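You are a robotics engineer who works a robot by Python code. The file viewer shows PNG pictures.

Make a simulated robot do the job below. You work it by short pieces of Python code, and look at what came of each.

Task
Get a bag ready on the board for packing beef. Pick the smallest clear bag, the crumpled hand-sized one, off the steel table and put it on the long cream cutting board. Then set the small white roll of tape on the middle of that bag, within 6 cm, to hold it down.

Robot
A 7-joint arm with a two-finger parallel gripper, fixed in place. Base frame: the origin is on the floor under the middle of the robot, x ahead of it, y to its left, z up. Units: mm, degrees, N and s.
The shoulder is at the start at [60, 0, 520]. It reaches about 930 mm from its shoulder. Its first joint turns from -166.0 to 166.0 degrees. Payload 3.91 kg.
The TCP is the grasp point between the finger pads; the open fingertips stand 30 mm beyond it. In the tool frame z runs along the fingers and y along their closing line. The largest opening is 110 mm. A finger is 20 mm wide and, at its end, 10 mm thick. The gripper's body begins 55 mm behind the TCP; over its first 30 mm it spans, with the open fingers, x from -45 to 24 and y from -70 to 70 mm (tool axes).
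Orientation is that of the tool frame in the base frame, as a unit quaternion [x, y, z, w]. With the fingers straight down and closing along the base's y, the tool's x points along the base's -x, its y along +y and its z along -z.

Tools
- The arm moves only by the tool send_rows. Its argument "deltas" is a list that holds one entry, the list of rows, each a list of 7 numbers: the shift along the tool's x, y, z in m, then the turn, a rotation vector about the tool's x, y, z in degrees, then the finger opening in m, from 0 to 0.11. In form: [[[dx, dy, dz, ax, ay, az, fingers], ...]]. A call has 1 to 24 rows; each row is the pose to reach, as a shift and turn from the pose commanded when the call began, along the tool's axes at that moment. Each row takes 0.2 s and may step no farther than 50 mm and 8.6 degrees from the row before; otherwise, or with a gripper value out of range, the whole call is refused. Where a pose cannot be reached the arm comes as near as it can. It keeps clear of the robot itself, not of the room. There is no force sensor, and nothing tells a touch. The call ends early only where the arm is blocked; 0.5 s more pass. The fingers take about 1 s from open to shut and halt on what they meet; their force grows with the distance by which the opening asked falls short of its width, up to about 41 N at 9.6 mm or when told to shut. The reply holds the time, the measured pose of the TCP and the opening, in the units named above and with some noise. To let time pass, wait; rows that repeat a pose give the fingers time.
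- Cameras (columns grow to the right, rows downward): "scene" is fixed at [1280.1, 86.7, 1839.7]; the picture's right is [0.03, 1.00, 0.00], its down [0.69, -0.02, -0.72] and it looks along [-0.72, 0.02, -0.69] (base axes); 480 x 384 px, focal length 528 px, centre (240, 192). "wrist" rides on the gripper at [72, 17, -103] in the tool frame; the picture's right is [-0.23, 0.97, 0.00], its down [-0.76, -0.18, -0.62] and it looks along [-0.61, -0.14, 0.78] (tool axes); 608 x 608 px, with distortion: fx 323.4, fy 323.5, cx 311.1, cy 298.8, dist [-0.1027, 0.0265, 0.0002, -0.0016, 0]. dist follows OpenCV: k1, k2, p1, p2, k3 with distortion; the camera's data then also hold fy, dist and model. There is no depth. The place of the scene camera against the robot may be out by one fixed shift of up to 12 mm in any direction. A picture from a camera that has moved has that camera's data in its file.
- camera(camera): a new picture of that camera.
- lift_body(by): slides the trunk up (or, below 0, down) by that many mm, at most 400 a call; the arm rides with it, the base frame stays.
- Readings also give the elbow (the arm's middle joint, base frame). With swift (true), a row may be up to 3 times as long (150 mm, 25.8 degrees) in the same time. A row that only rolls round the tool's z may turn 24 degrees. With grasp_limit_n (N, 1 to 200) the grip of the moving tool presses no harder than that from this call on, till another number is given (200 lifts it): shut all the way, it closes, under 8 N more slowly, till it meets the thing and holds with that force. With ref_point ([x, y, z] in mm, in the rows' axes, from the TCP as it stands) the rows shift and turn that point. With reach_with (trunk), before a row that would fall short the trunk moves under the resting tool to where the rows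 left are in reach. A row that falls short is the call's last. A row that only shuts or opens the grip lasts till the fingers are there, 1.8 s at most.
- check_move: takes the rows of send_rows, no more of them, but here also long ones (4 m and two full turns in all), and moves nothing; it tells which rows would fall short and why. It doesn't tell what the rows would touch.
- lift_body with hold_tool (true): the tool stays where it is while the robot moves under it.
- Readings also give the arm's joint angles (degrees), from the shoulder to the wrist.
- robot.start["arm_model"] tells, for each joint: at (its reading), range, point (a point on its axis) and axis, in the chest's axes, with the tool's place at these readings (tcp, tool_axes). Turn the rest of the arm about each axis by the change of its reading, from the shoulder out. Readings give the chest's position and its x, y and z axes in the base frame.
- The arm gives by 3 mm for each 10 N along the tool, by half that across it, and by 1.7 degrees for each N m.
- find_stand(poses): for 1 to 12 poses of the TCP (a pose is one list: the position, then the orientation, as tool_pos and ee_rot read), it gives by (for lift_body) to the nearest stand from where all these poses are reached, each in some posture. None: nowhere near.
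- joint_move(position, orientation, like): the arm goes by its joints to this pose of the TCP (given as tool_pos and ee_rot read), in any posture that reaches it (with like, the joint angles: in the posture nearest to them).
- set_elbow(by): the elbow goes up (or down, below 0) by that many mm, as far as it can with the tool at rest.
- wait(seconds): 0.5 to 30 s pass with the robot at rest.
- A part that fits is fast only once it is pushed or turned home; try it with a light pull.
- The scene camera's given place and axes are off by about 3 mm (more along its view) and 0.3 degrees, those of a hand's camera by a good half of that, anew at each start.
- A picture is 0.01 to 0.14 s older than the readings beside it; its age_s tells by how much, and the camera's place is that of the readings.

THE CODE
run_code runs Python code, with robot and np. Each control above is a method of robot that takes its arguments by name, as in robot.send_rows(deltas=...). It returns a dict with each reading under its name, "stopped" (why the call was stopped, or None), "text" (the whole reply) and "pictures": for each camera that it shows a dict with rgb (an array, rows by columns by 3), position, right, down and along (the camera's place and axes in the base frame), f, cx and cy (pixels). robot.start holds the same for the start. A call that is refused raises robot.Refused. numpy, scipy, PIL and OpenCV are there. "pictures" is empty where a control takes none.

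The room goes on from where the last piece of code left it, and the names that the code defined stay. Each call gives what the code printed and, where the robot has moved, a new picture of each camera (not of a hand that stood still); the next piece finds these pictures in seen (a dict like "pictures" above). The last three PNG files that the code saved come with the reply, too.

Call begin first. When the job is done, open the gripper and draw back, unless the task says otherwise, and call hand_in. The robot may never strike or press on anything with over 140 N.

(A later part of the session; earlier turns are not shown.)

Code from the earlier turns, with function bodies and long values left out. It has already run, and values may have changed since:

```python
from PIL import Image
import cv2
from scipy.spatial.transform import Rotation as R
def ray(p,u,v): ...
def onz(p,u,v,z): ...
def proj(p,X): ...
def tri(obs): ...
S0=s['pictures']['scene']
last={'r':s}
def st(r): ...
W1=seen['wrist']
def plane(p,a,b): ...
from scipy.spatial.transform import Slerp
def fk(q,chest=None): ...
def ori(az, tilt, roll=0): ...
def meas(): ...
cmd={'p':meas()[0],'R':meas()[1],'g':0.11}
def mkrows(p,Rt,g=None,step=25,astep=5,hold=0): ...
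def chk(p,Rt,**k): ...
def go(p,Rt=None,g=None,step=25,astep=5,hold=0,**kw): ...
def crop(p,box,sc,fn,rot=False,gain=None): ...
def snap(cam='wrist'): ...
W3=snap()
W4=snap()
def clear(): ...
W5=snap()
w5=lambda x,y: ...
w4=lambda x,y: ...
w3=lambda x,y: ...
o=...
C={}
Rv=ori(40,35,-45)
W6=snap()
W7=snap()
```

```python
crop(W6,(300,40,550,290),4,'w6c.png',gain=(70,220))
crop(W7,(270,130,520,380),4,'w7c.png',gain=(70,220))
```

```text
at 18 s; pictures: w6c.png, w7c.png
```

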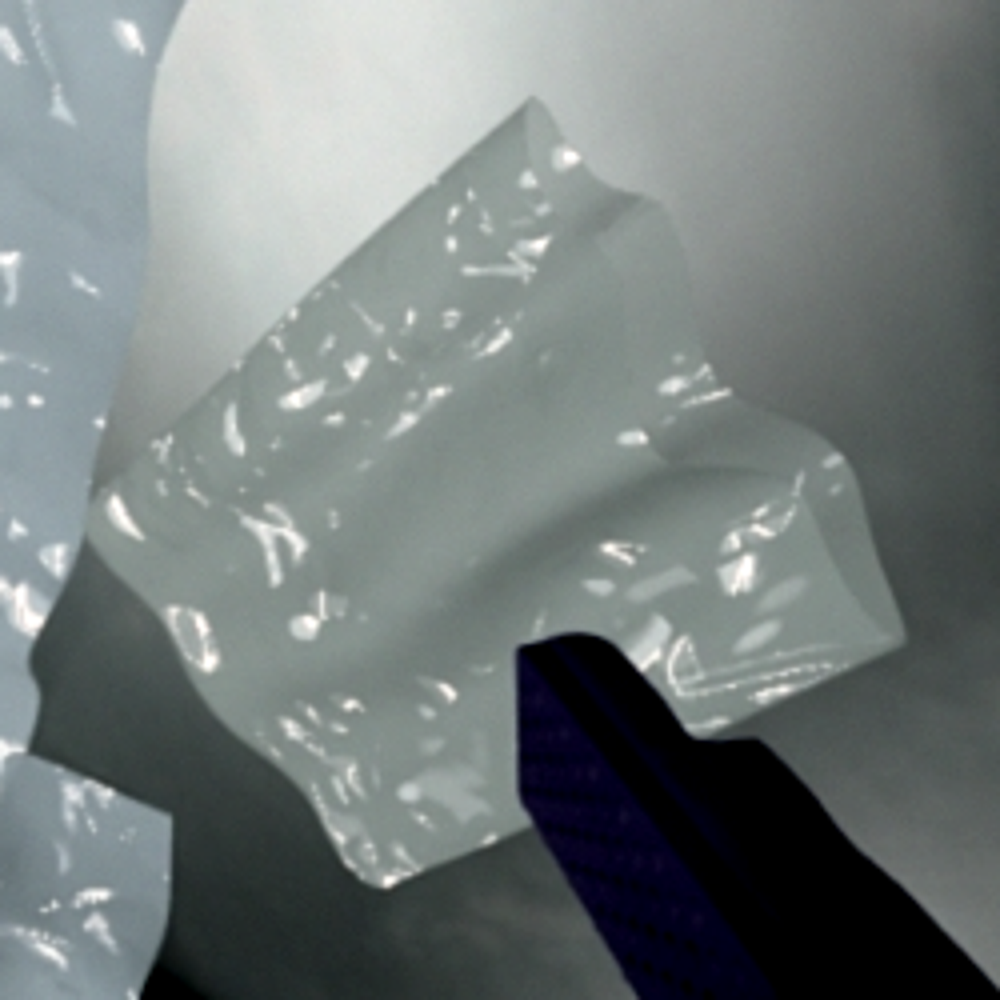

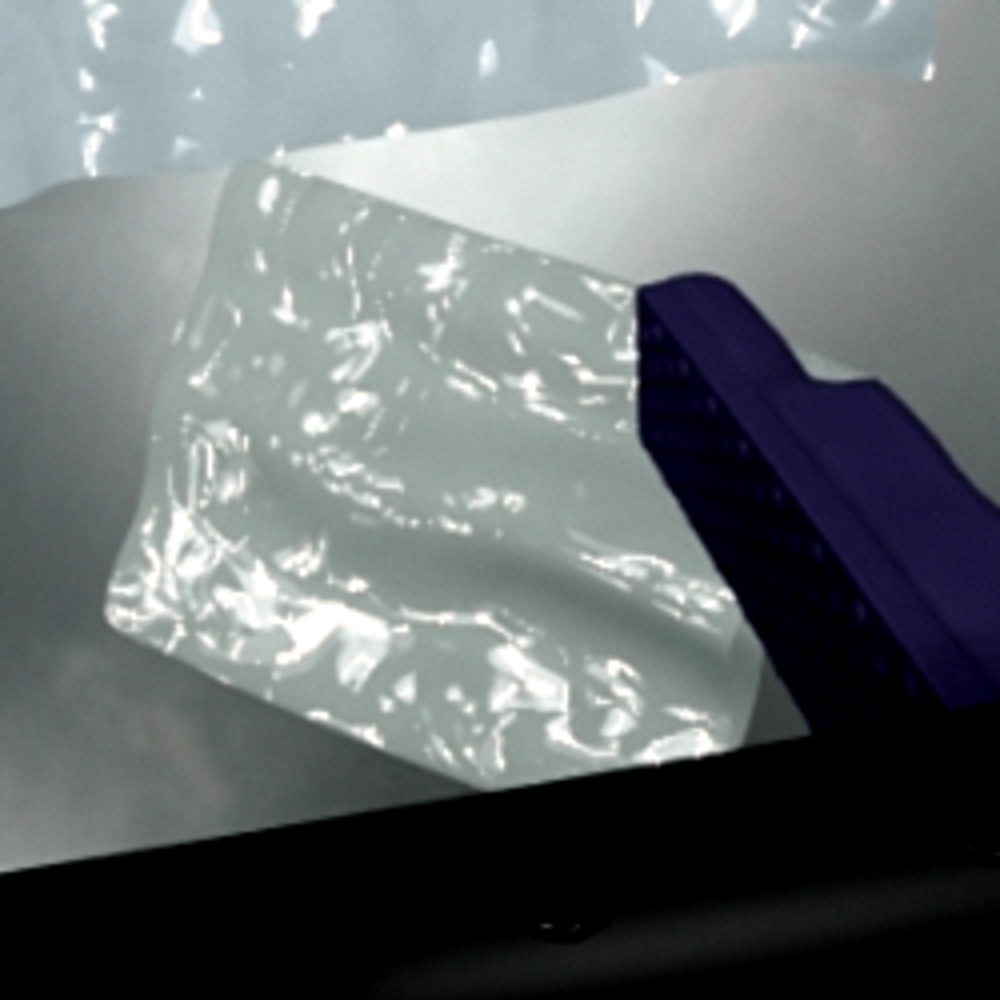

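```python
w6=lambda x,y:(W6,300+x/4-.5,40+y/4-.5)
w7=lambda x,y:(W7,270+x/4-.5,130+y/4-.5)
o['c1'].append(w6(905,640));o['c2']+= [w6(380,888),w7(105,620)];o['c3']+=[w6(85,520),w7(240,160)];o['c4'].append(w6(533,97))
o['dip'].append(w6(848,465));o['dip2'].append(w6(660,205));o['upridge'].append(w6(640,415));o['updip'].append(w6(800,487))
o['big1'].append(w7(930,78));o['big2']+=[w6(172,817),(W7,268.5,230)]
for k,v in o.items():
    X,e=tri(v);print(k,X,np.array(e))
    w=[x for x in v if x[0] is not S0]
    X,e=tri(w);C[k]=X
    if len(w)<len(v): print('   wrist only',X,np.array(e), 'scene px diff',proj(S0,X)-np.array([x[1:] for x in v if x[0] is S0]))
go([600,255,1010],ori(45,44,-60),astep=8,hold=0);clear()
go([600,255,990],ori(62,37,0),astep=8,hold=1);clear()
```

```text
c1 [571.4 268.6 887.9] [2.1 0.7 1.8 1.4 1.6]
   wrist only [570.2 266.4 890.7] [1.5 0.7 1.8 1.4] scene px diff [[-0.8 -1.8]]
c2 [624.5 398.2 874.8] [1.6 1.7 2.6 1.6 1. ]
   wrist only [623.1 395.3 877.5] [1.1 1.4 0.7 0.4] scene px diff [[-1.  -2.4]]
c3 [718.1 349.7 875.5] [1.9 2.2 2.9 0.7 0.2 1.4]
   wrist only [716.2 347.7 877.3] [1.9 2.1 2.8 0.4 0.8] scene px diff [[-1.3 -1.6]]
c4 [648.1 230.5 887.1] [1.2 0.4 1.6 0.4 1.1]
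   wrist only [646.7 229.5 888.8] [1.2 0.2 1.6 0.6] scene px diff [[-0.4 -1.2]]
dip [589.8 260.9 874.3] [0.8 0.3 0.  0.4]
dip2 [629.2 242.4 874.6] [1.6 0.6 0.3 0.8]
upridge [612.6 255.2 901.9] [2.7 0.5 0.4 3. ]
updip [592.7 258.6 888.4] [1.7 1.2 0.6]
big1 [693.8 219.5 882.8] [1.  1.5 0.5 1.4 1.8]
   wrist only [691.5 218.8 885.1] [1.2 1.1 0.3 0.6] scene px diff [[-0.2 -2.3]]
big2 [681.9 427.7 871.7] [1.5 0.7 2.3 0.9 0.9]
   wrist only [681.1 427.1 872.7] [1.1 1.  0.7 0.4] scene px diff [[ 0.3 -1.5]]
big3 [473.1 360.3 873.1] [1.3 1.2 0.6 2.8]
   wrist only [472.6 358.6 875. ] [0.2 0.2 0.1] scene px diff [[-0.3 -1.8]]
t 20.6 pos [599.6, 252.2, 1010.0] rot [0.734, -0.566, 0.05, -0.373] open 109.8 q [-3.0, 22.9, 31.7, 41.8, -0.2, 75.4, -76.7] elbow [234.7, 30.5, 966.1] trunk [-187.0, 3.0] stopped None
  err [-0.4 -2.8  0. ] [0.3 0.1 0.2]
  axis distance to the board [134, 137, 169] wrist [ 497.8  149.3 1158.8]
t 24.0 pos [589.5, 241.5, 1005.3] rot [-0.487, 0.811, 0.163, 0.28] open 109.8 q [-8.1, 32.6, 28.3, 21.5, 4.8, 96.3, -32.0] elbow [284.0, 49.4, 931.9] trunk [-188.0, 2.0] stopped stopped in row 8: the arm was blocked; the commanded pose is now the measured one
  err [-10.5 -13.5  15.3] [ 0.5 -0.8 -0.1]
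time: 24.0
tool_pos: [589.5, 241.5, 1005.3]
ee_rot: [-0.487, 0.811, 0.163, 0.28]
opening: 109.8
joint angles: [-8.1, 32.6, 28.3, 21.5, 4.8, 96.3, -32.0]
elbow: [284.0, 49.4, 931.9]
joints allow a turn about the tool's z of: [210.0, -140.0]
trunk travel left (down, up): [-188.0, 2.0]
chest position: [2.6, 1.4, 633.4]
chest axes: [[1.0, 0.0001, -0.0025], [-0.0001, 1.0, -0.002], [0.0025, 0.002, 1.0]]
stopped in row 8: the arm was blocked; the commanded pose is now the measured one
Traceback (most recent call last):
  File "code16", line 13, in <module>
    go([600,255,990],ori(62,37,0),astep=8,hold=1);clear()
    ~~^^^^^^^^^^^^^^^^^^^^^^^^^^^^^^^^^^^^^^^^^^^
  File "code5", line 39, in go
    raise RuntimeError('stopped')
RuntimeError: stopped
at 24 s; pictures: scene, wrist
```

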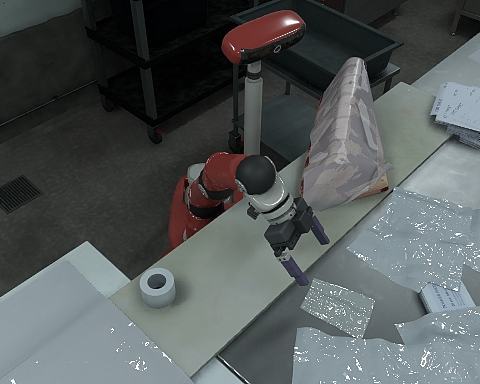

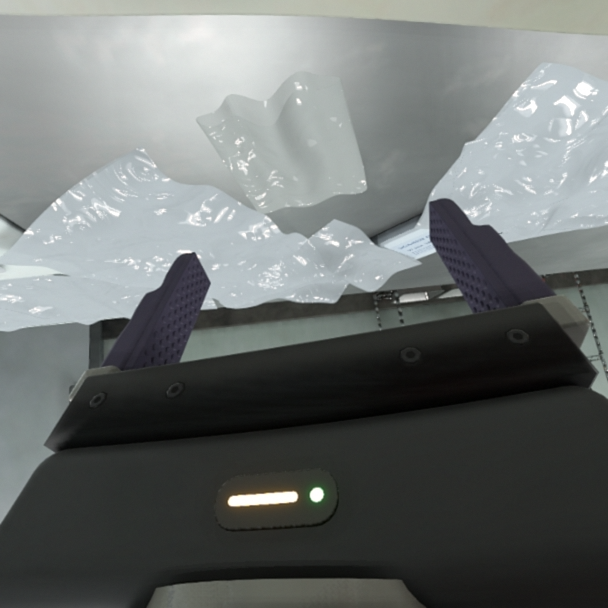

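```python
Sb=seen['scene'];clear();qblock=last['r']['joint angles']
print(fk(qblock)[2])
go([570,215,1005],ori(58,40,0),step=12,hold=1);clear()
print(last['r']['chest position'],last['r']['chest axes'])
Sa=snap('scene')
d=np.abs(Sa['rgb'].astype(int)-S0['rgb'].astype(int)).max(2)
Image.fromarray(np.clip(d*5,0,255).astype(np.uint8)).resize((960,768)).save('d.png')
crop(Sb,(160,120,340,300),6,'sb.png')
```

```text
axis distance to the board [75, 76, 143] wrist [ 527.2  128.3 1170.7]
[[  62.5    1.   466.1]
 [  62.4    0.8  633.6]
 [ 122.3    9.2  728.3]
 [ 287.4   50.7  931.2]
 [ 353.1   62.4 1027.2]
 [ 527.2  128.3 1170.7]
 [ 548.1  166.1 1115.5]]
t 25.0 pos [568.1, 213.1, 1005.8] rot [-0.456, 0.822, 0.167, 0.297] open 109.8 q [3.8, 20.2, 30.3, 44.8, 12.5, 84.3, -33.7] elbow [219.3, 7.5, 972.4] trunk [-188.0, 2.0] stopped None
  err [-1.9 -1.9  0.8] [-0.2  0.2  0. ]
  axis distance to the board [157, 161, 185] wrist [ 498.3   99.6 1164.6]
[1.6, 1.1, 633.3] [[1.0, 0.0, -0.0017], [0.0, 1.0, -0.0014], [0.0017, 0.0014, 1.0]]
at 25 s; pictures: scene, wrist, d.png, sb.png
```

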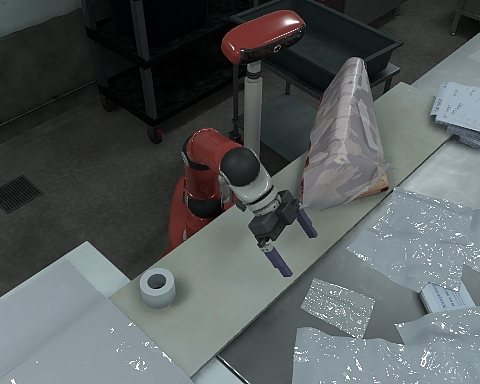

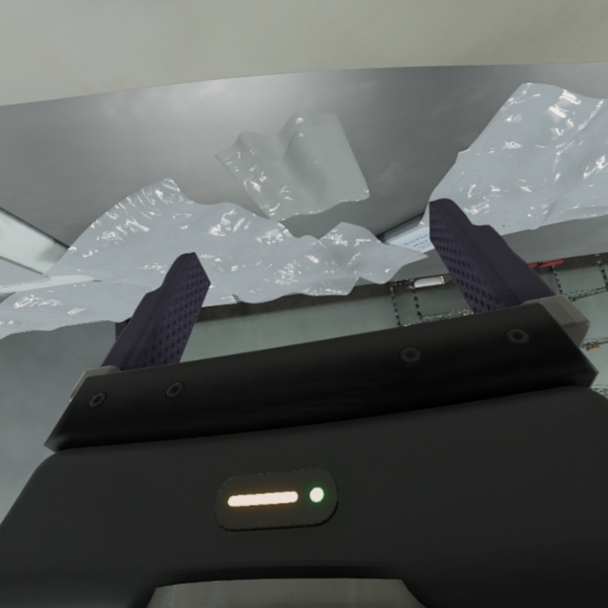

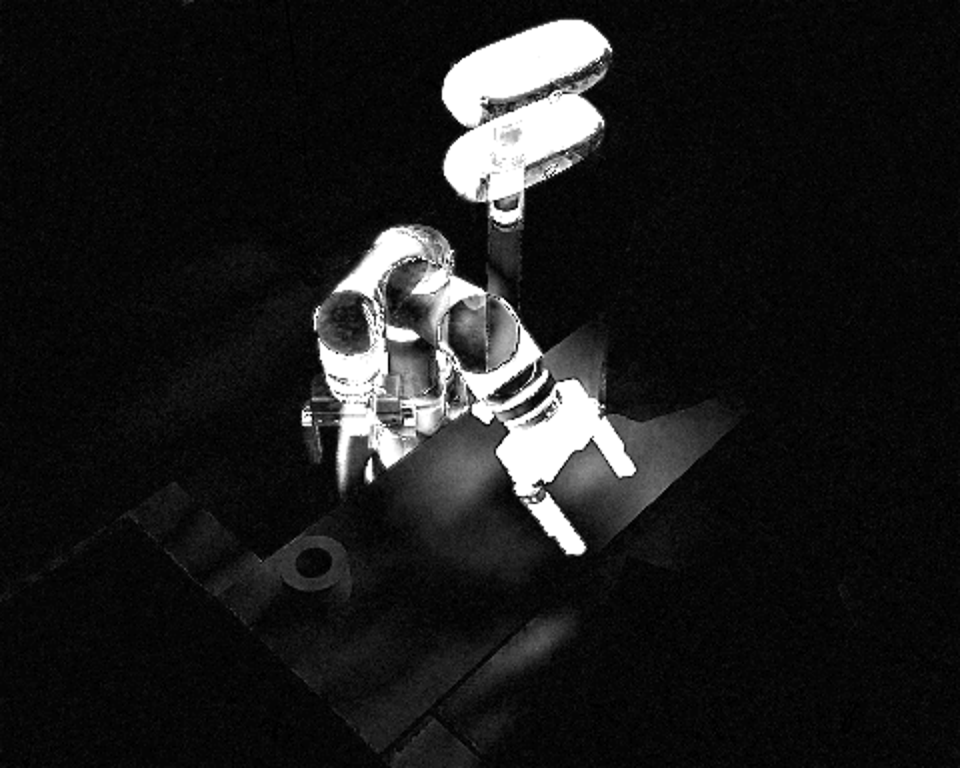

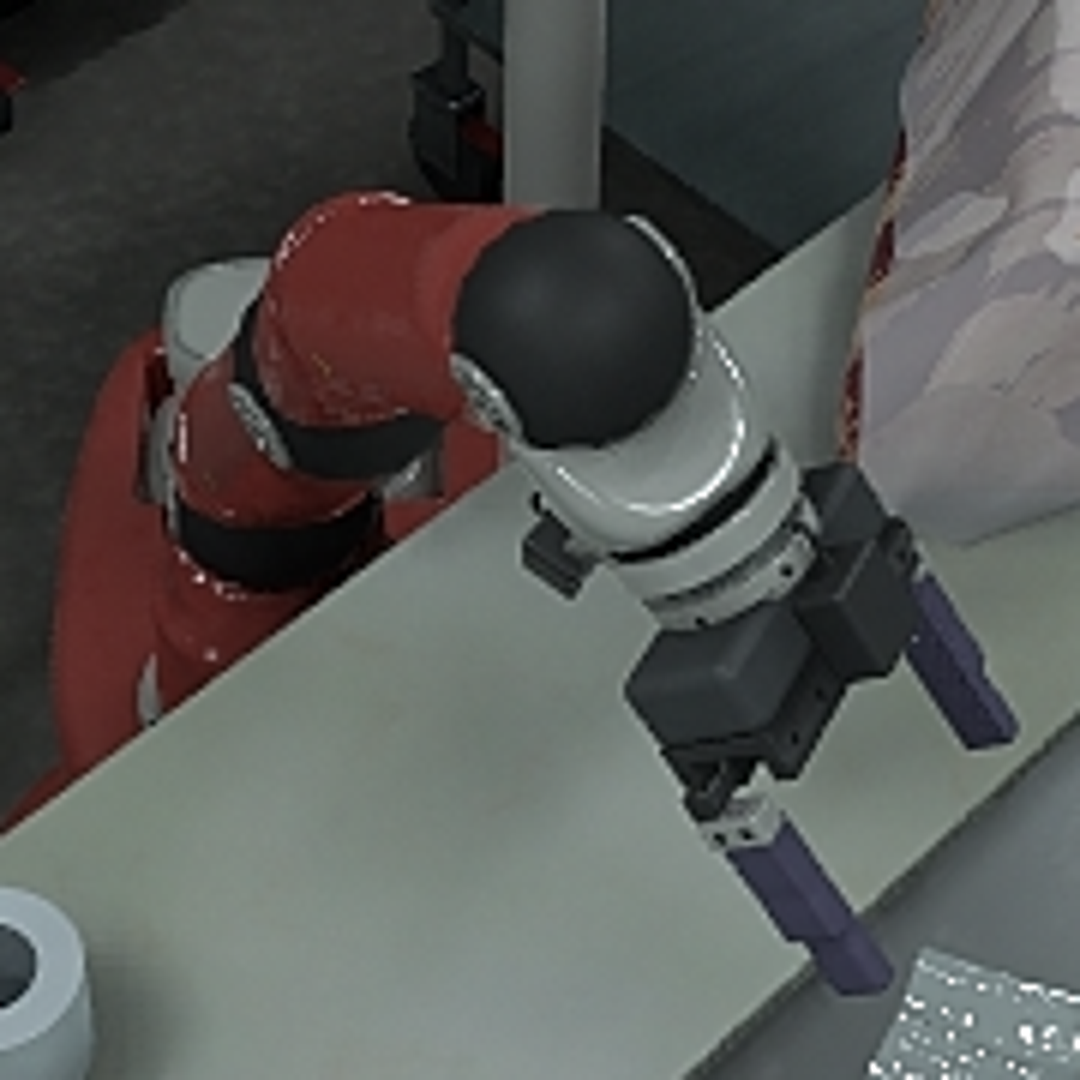

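```python
def swivel():
    P=fk(last['r']['joint angles'])[2];Sh,E,Wr=P[1],P[3],P[5]
    u=(Wr-Sh)/np.linalg.norm(Wr-Sh);up=np.array([0,0,1.])-u*u[2];up/=np.linalg.norm(up);lf=np.cross(up,u)
    e=E-Sh
    return np.degrees(np.arctan2(e@lf,e@up))
def pred(p,Rt,sw=None):
    sw=swivel() if sw is None else sw
    Sh=np.array([62,1,633.5]);Wr=np.array(p)-205*Rt.apply([0,0,1]);D=np.linalg.norm(Wr-Sh)
    if D>722: return D,0
    u=(Wr-Sh)/D;up=np.array([0,0,1.])-u*u[2];up/=np.linalg.norm(up);lf=np.cross(up,u)
    a=np.arccos((376.4**2+D*D-347.7**2)/(2*376.4*D))
    E=Sh+376.4*(np.cos(a)*u+np.sin(a)*(np.cos(np.radians(sw))*up+np.sin(np.radians(sw))*lf))
    t=np.linspace(0,1,40)[:,None];X=np.vstack([Sh+(E-Sh)*t,E+(Wr-E)*t])
    return D,float(np.hypot(np.maximum(0,(422-X[:,0]-X[:,1])/1.414),np.maximum(0,X[:,2]-884)).min())
def sgo(p,Rt=None,minc=95,**k):
    Rt=cmd['R'] if Rt is None else Rt
    sl=Slerp([0,1],R.concatenate([cmd['R'],Rt]))
    pr=np.array([pred(cmd['p']+(np.array(p)-cmd['p'])*t,sl(t)) for t in np.linspace(0.1,1,10)])
    print('  predicted: reach max %.0f, clearance min %.0f, swivel %.0f'%(pr[:,0].max(),pr[:,1].min(),swivel()))
    assert pr[:,1].min()>=minc and pr[:,0].max()<708
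    r=go(p,Rt,**k);clear();return r
print(swivel(),pred(cmd['p'],cmd['R']),pred([600,255,950],ori(64,35),-20),pred([600,255,990],ori(62,37)))
Rg=ori(63.6,40);zt=Rg.apply([0,0,1])
tip=np.array([632,296,879.])
Pg=tip-30*zt
print(Pg,[pred(Pg,Rg,sw) for sw in (0,-15,-30)],[pred(Pg-50*zt,Rg,sw) for sw in (0,-15,-30)])
sgo(Pg-55*zt,Rg,step=15,hold=2)
W8=snap()
def mark(p,pts,box,sc,fn,gain=(50,220)):
    x0,y0,x1,y1=box
    a=np.clip((p['rgb'][y0:y1,x0:x1].astype(float)-gain[0])*255/(gain[1]-gain[0]),0,255).astype(np.uint8)
    a=cv2.resize(a,None,fx=sc,fy=sc,interpolation=cv2.INTER_CUBIC)
    for u,v in proj(p,pts): cv2.circle(a,(int((u+.5-x0)*sc),int((v+.5-y0)*sc)),4,(255,0,0),-1)
    Image.fromarray(a).save(fn)
fing=[Pg+Rg.apply([x,y,z]) for x in(-10,10) for y in(-55,55) for z in (30,10)]
mark(W8,[C[k] for k in('c1','c2','c3','c4')]+fing,(140,80,500,360),3,'w8.png')
```

```text
-15.741988616799306 (np.float64(694.1206301214081), 150.58108055401698) (np.float64(702.3567684692009), 96.93159003094407) (np.float64(722.6003330082012), 0)
[623.4 278.7 902. ] [(np.float64(677.8014397558063), 93.6066478845661), (np.float64(677.8014397558063), 94.39308956267244), (np.float64(677.8014397558063), 89.00803290139275)] [(np.float64(686.2547233321541), 109.83661302936339), (np.float64(686.2547233321541), 112.27412772279251), (np.float64(686.2547233321541), 108.73807932310899)]
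  predicted: reach max 693, clearance min 114, swivel -16
t 26.8 pos [606.9, 247.3, 945.5] rot [-0.495, 0.799, 0.181, 0.289] open 109.8 q [1.6, 25.5, 31.3, 48.4, 12.0, 77.8, -39.4] elbow [251.0, 13.2, 960.4] trunk [-188.0, 2.0] stopped None
  err [-0.8  0.2  1.4] [-0.2  0.1  0.1]
  axis distance to the board [130, 127, 147] wrist [ 546.9  127.6 1104.8]
at 27 s; pictures: scene, wrist, w8.png
```

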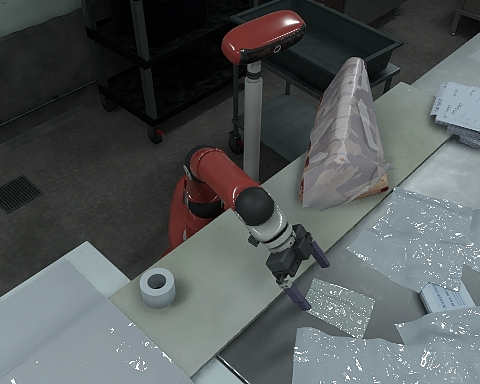

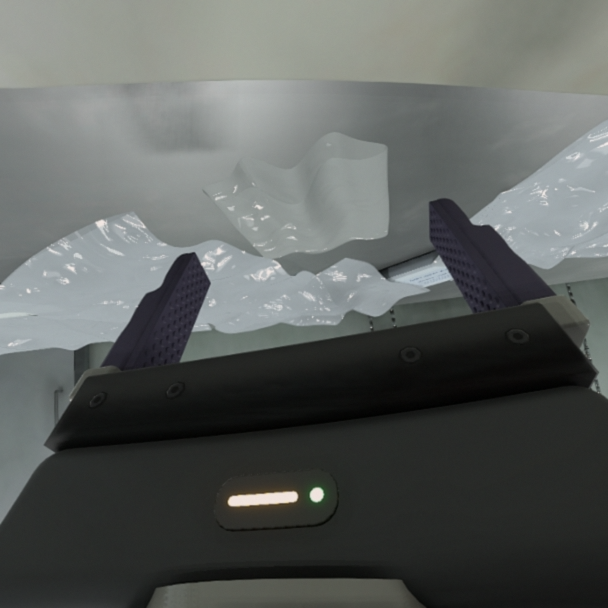

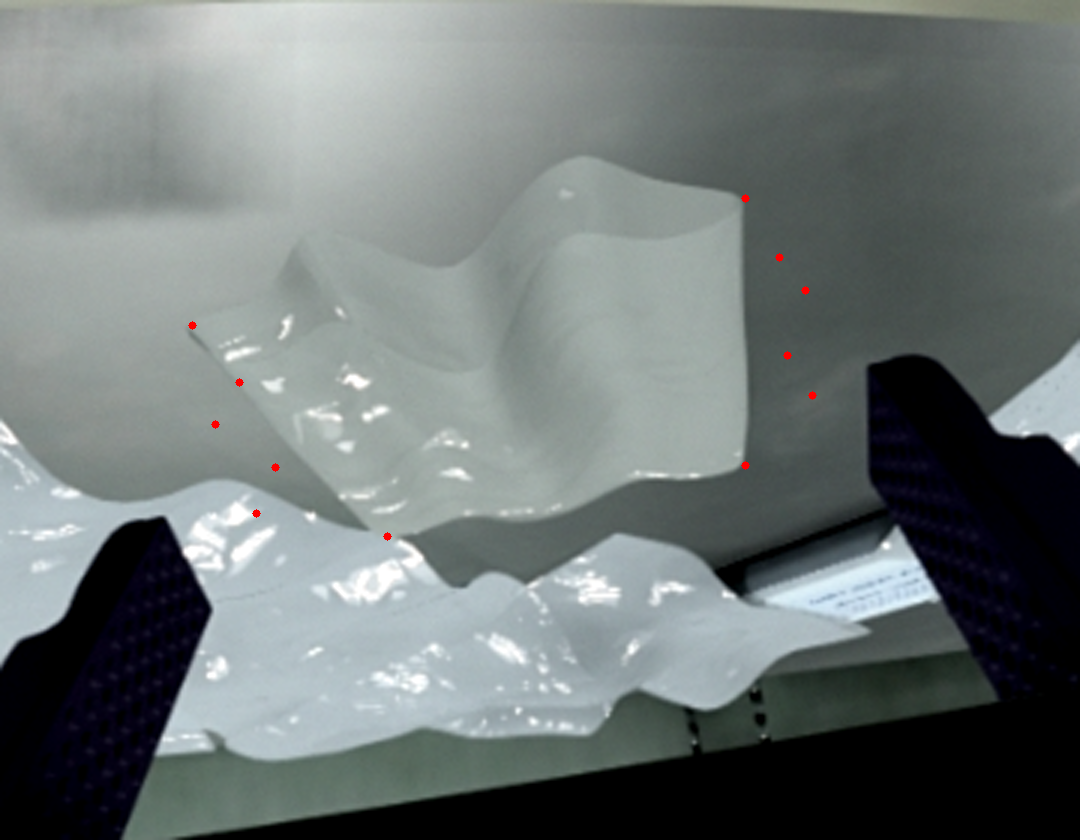

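```python
print([onz(W7,270+x/4,130+y/4,880) for x,y in [(930,78),(760,62),(560,112),(400,135)]])
print([Pg+Rg.apply([x,y,30]) for x in(-10,10) for y in(-65,65)])
sgo(Pg-20*zt,Rg,g=0.106,step=8,hold=2,minc=90)
W9=snap()
fing=[Pg+Rg.apply([x,y,z]) for x in(-10,10) for y in(-53,53) for z in (30,)]
mark(W9,[C[k] for k in('c1','c2','c3','c4')]+fing,(130,100,510,380),3,'w9.png')
```

```text
[array([692.9, 218.2, 880. ]), array([703., 243., 880.]), array([704.6, 277.5, 880. ]), array([709.5, 308.8, 880. ])]
[array([693.6, 274. , 885.4]), array([577.2, 331.8, 885.4]), array([686.8, 260.2, 872.6]), array([570.4, 318. , 872.6])]
  predicted: reach max 687, clearance min 102, swivel -18
t 28.2 pos [618.8, 268.0, 918.5] rot [-0.494, 0.8, 0.18, 0.289] open 105.8 q [-0.3, 27.0, 31.0, 50.8, 10.9, 73.6, -39.1] elbow [257.6, 23.2, 954.6] trunk [-188.0, 2.0] stopped None
  err [1.1 0.8 1.2] [-0.   0.2  0.2]
  axis distance to the board [120, 114, 133] wrist [ 559.1  146.8 1078.4]
at 28 s; pictures: scene, wrist, w9.png
```

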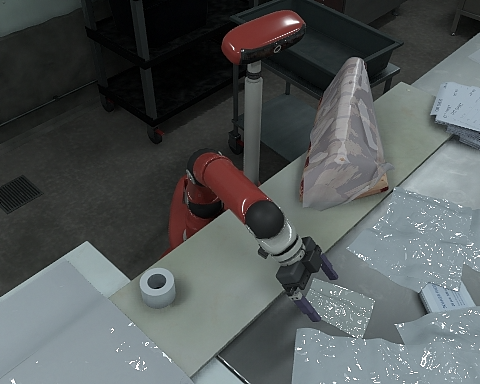

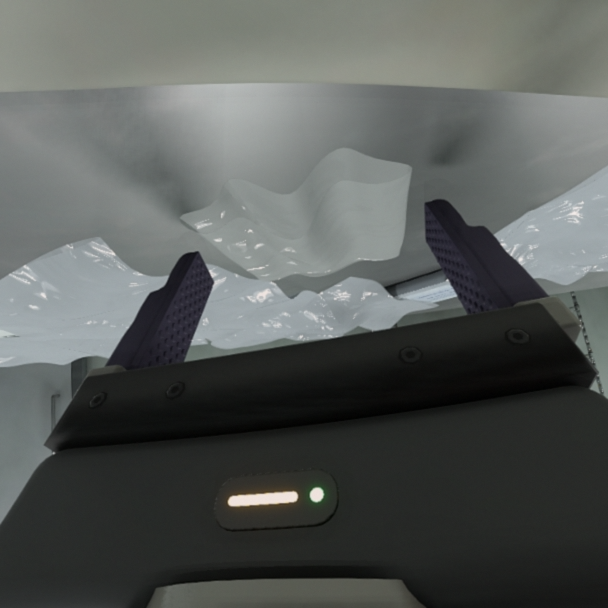

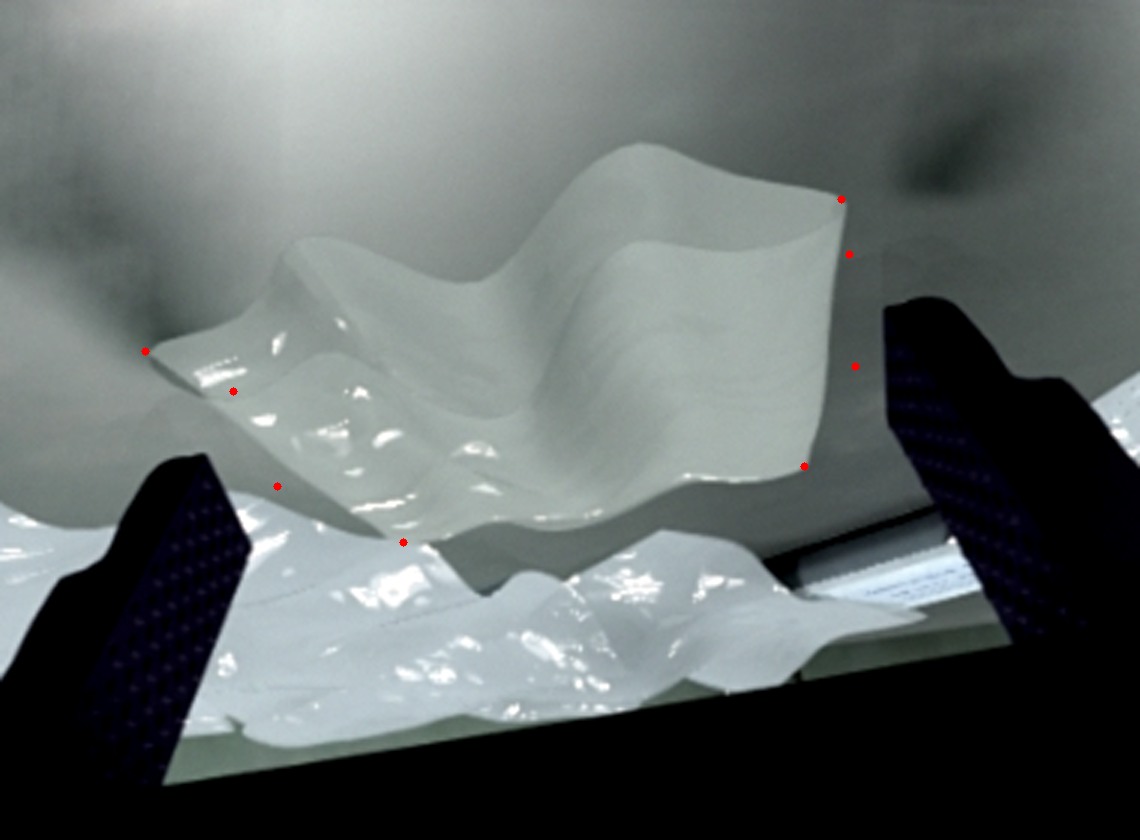

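```python
Pg2=Pg+[0,0,1.0]
sgo(Pg2,Rg,step=5,hold=2,minc=90)
W10=snap();crop(W10,(130,100,510,380),3,'w10.png',gain=(50,220))
r=go(Pg2,Rg,g=0.080,hold=5,grasp_limit_n=8)
W11=snap();crop(W11,(130,100,510,380),3,'w11.png',gain=(50,220))
```

```text
predicted: reach max 680, clearance min 94, swivel -18
t 29.5 pos [621.9, 277.2, 905.2] rot [-0.495, 0.799, 0.179, 0.29] open 105.9 q [-0.9, 27.4, 30.8, 52.8, 10.6, 70.9, -39.2] elbow [260.6, 23.9, 952.2] trunk [-188.0, 2.0] stopped None
  err [-1.5 -1.5  2.2] [0.1 0.1 0. ]
  axis distance to the board [117, 109, 128] wrist [ 563.3  155.5 1063.8]
t 32.7 pos [621.9, 277.3, 905.2] rot [-0.495, 0.799, 0.179, 0.289] open 80.0 q [-1.0, 27.4, 30.8, 52.7, 10.5, 71.0, -39.2] elbow [260.6, 23.9, 952.2] trunk [-188.0, 2.0] stopped None
  err [-1.5 -1.4  2.2] [0.  0.2 0. ]
at 33 s; pictures: scene, wrist, w10.png, w11.png
```

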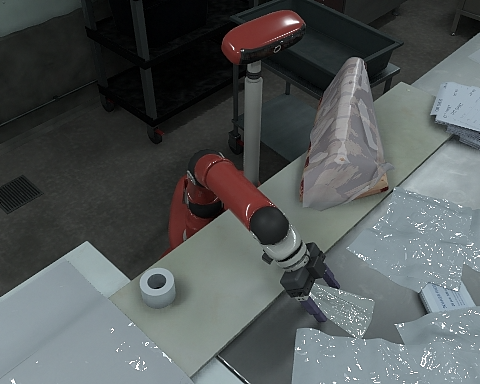

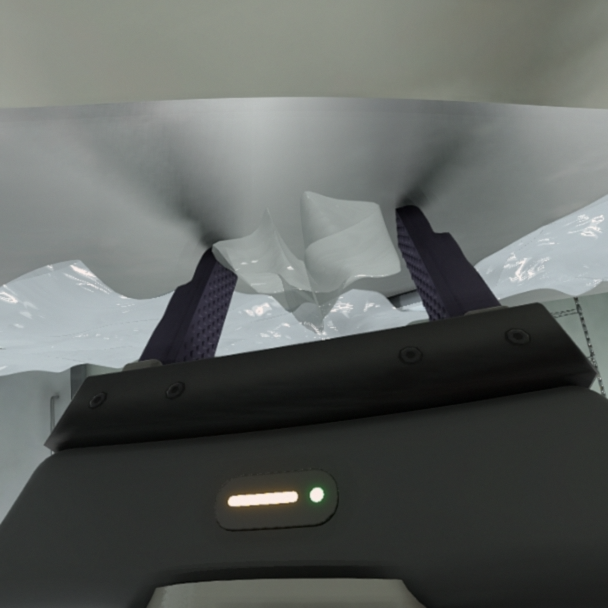

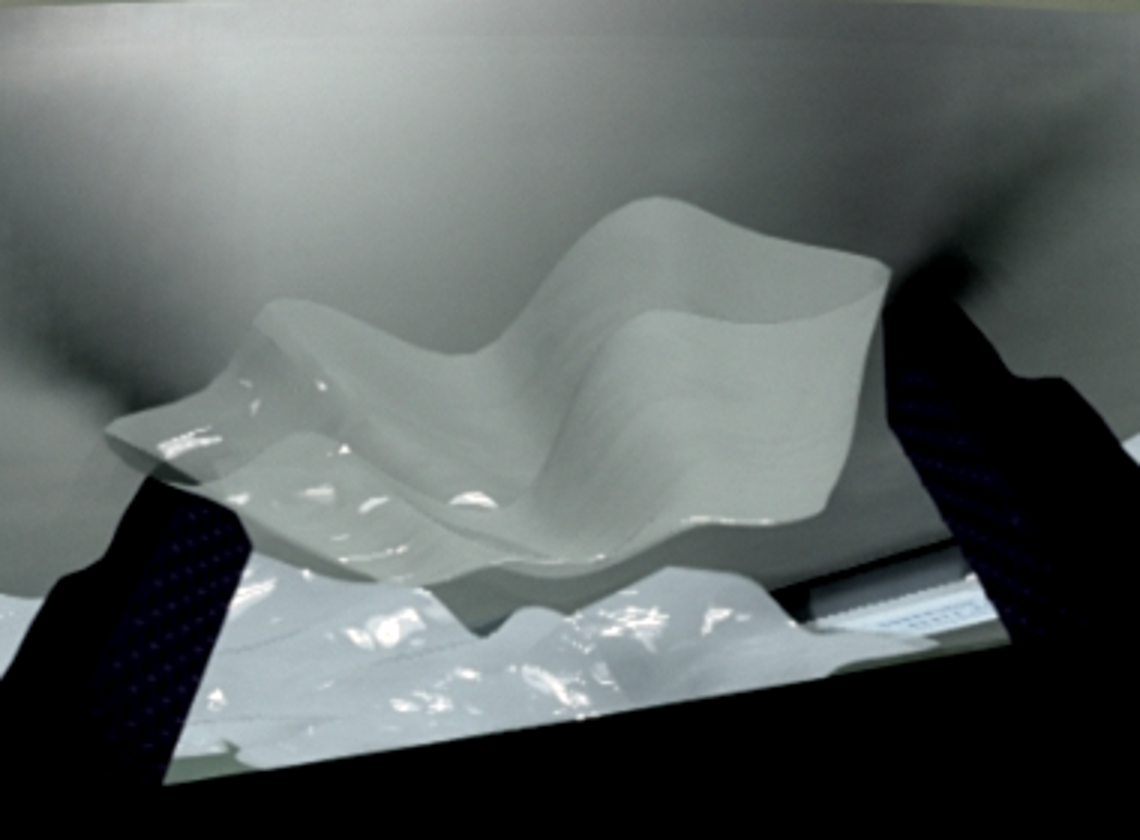

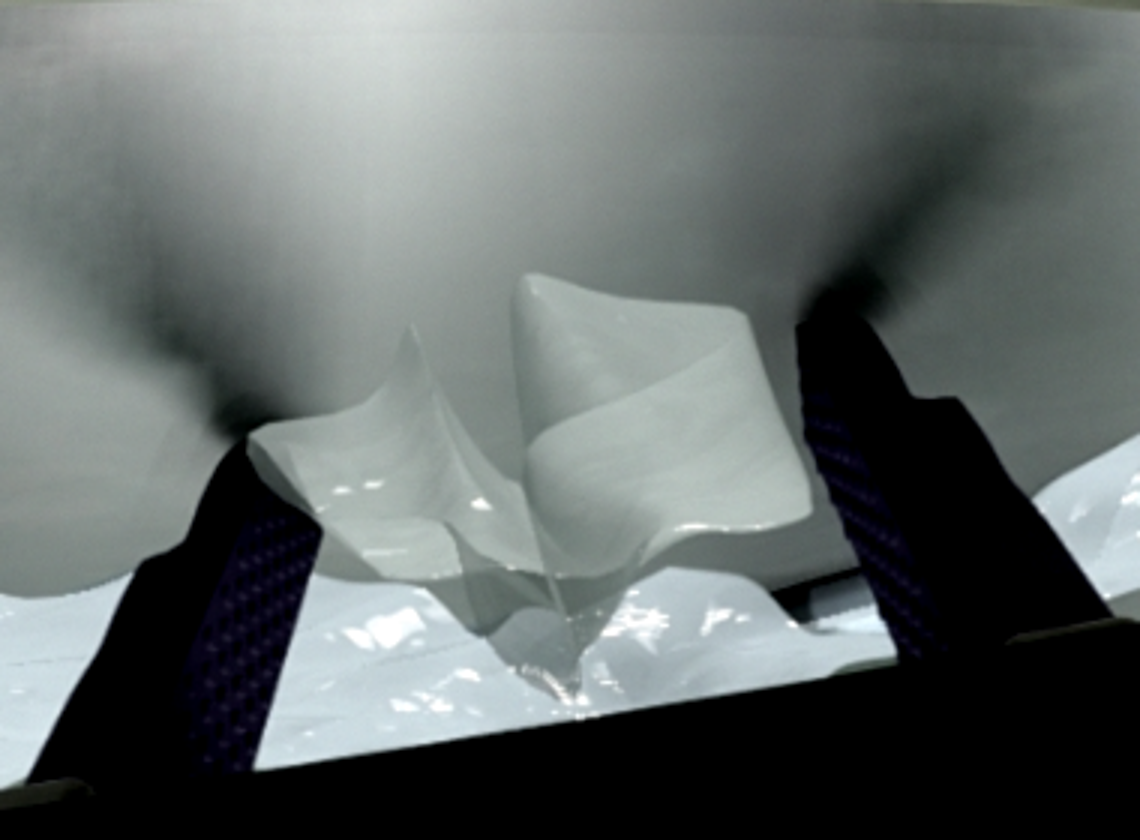

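```python
S11=seen['scene']
r=go(Pg2,Rg,g=0.104,hold=5)
W12=snap();crop(W12,(130,100,510,380),3,'w12.png',gain=(50,220))
crop(S11,(280,250,400,350),8,'s11.png')
```

```text
t 34.3 pos [621.5, 277.1, 905.2] rot [-0.495, 0.799, 0.179, 0.289] open 103.9 q [-1.0, 27.4, 30.8, 52.8, 10.5, 71.0, -39.2] elbow [260.6, 23.9, 952.2] trunk [-188.0, 2.0] stopped None
  err [-1.9 -1.6  2.2] [0.  0.2 0. ]
at 34 s; pictures: scene, wrist, w12.png, s11.png
```

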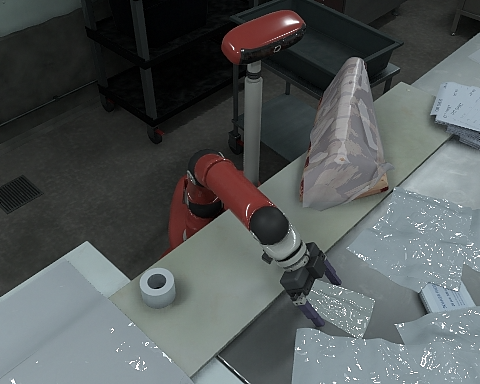

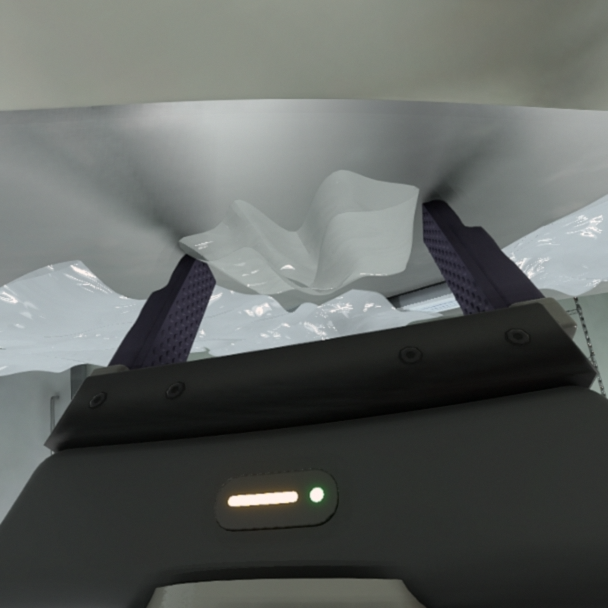

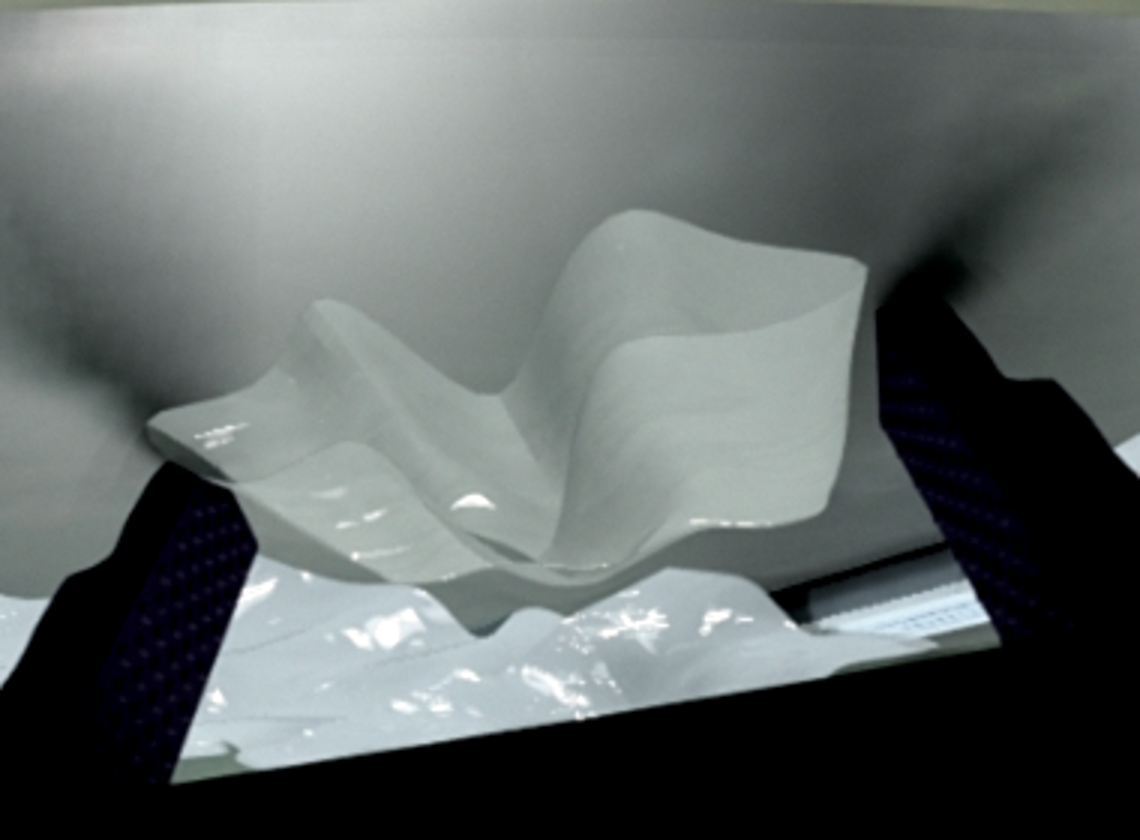

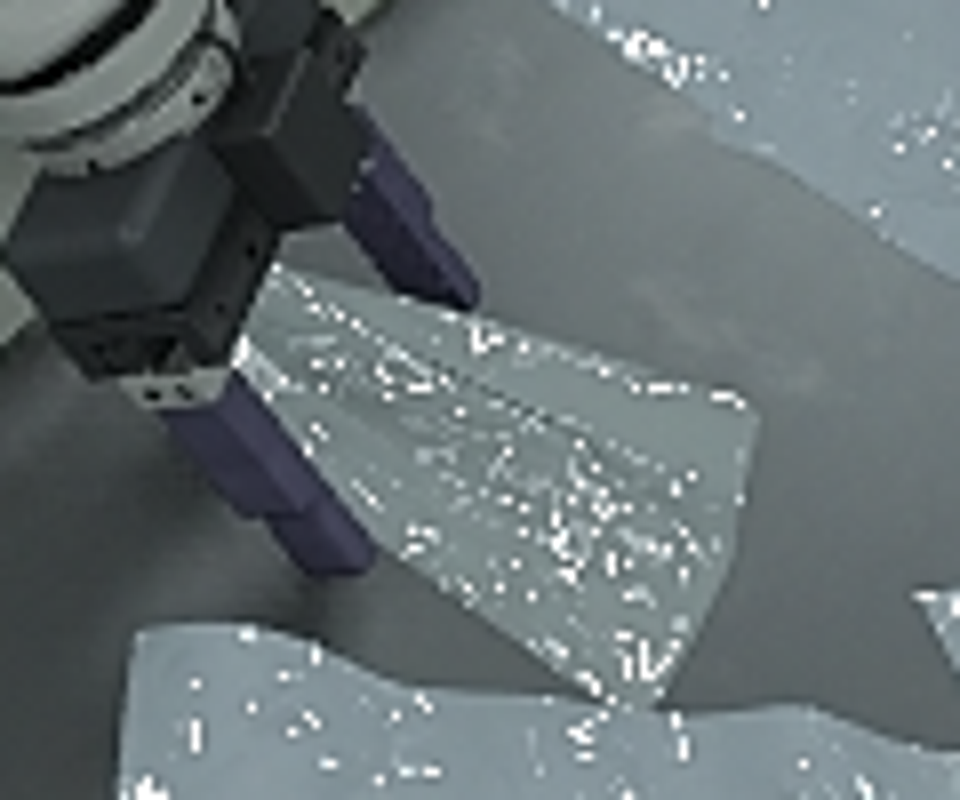

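```python
def grip(g,n=6,hold=2,**kw):
    g0=cmd['g']
    rows=[[0,0,0,0,0,0,float(g0+(g-g0)*i/n)] for i in range(1,n+1)]
    rows+= [rows[-1]]*hold
    r=st(robot.send_rows(deltas=[rows],**kw));cmd['g']=g;return r
grip(0.058,n=9,grasp_limit_n=10)
W13=snap();crop(W13,(130,100,510,380),3,'w13.png',gain=(30,220))
crop(snap('scene'),(280,250,400,350),8,'s13.png')
```

```text
t 44.1 pos [621.9, 277.3, 905.2] rot [-0.494, 0.8, 0.179, 0.29] open 57.3 q [-1.0, 27.4, 30.8, 52.8, 10.5, 70.9, -39.1] elbow [260.6, 23.9, 952.2] trunk [-188.0, 2.0] stopped None
at 44 s; pictures: scene, wrist, w13.png, s13.png
```

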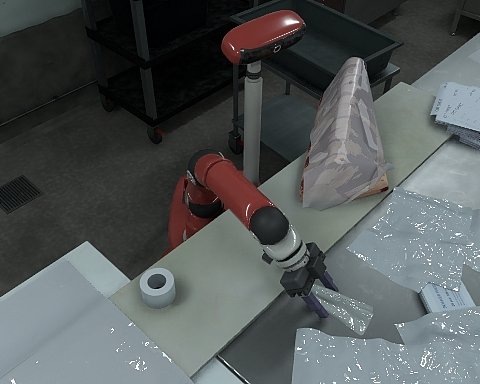

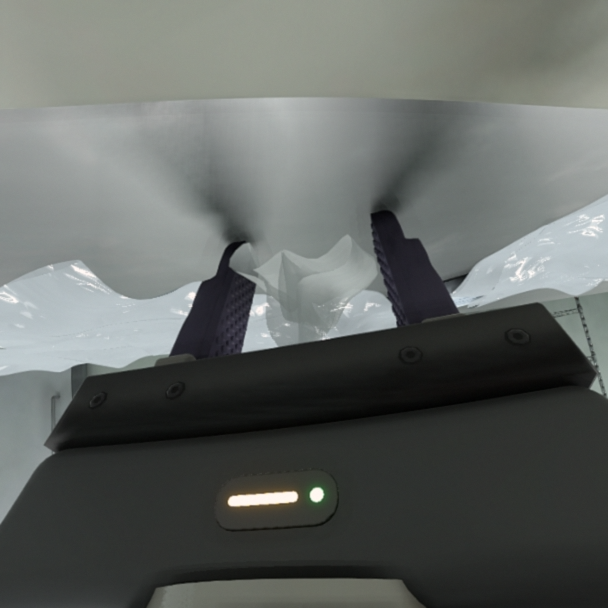

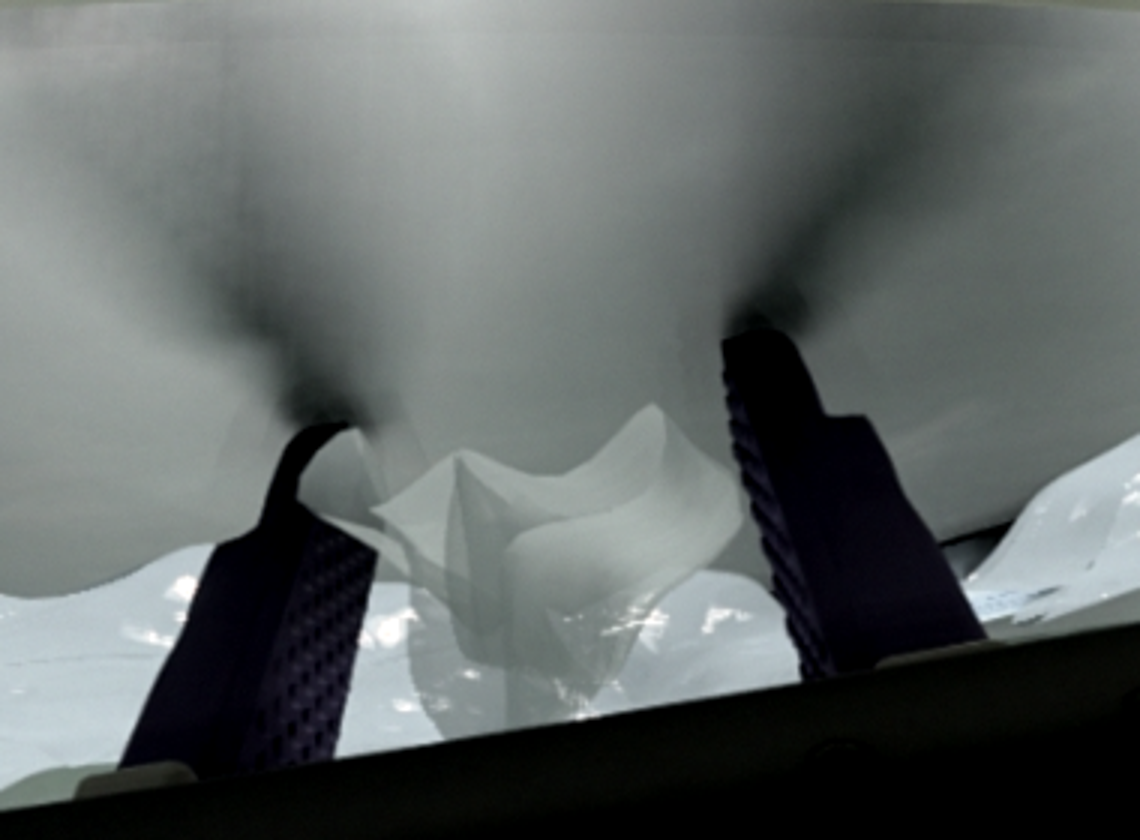

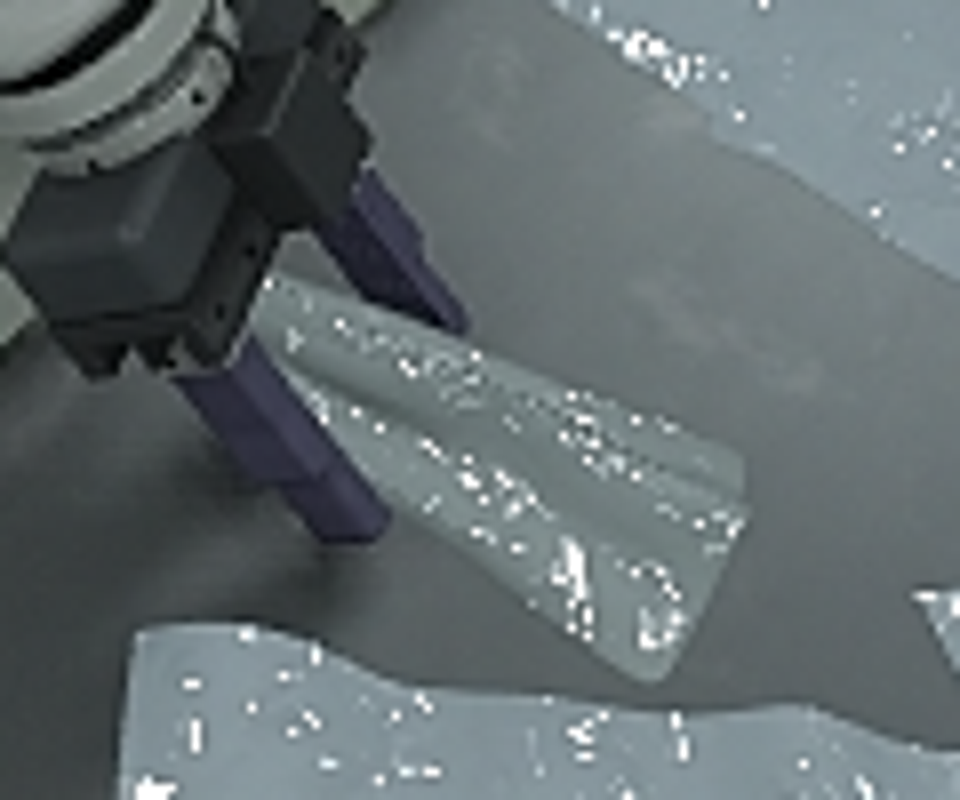

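```python
sgo(Pg2+[-2,-4,22],Rg,step=4,hold=3,minc=85)
W14=snap();crop(W14,(130,100,510,380),3,'w14.png',gain=(30,220))
crop(snap('scene'),(280,250,400,350),8,'s14.png')
```

```text
predicted: reach max 690, clearance min 93, swivel -18
t 46.0 pos [621.8, 274.6, 925.4] rot [-0.494, 0.8, 0.179, 0.29] open 57.0 q [-2.2, 28.5, 30.4, 47.2, 9.7, 75.2, -37.8] elbow [265.7, 25.3, 947.5] trunk [-188.0, 2.0] stopped None
  err [ 0.4 -0.1  0.4] [0.1 0.2 0.2]
  axis distance to the board [109, 105, 131] wrist [ 562.1  152.8 1084.1]
at 46 s; pictures: scene, wrist, w14.png, s14.png
```

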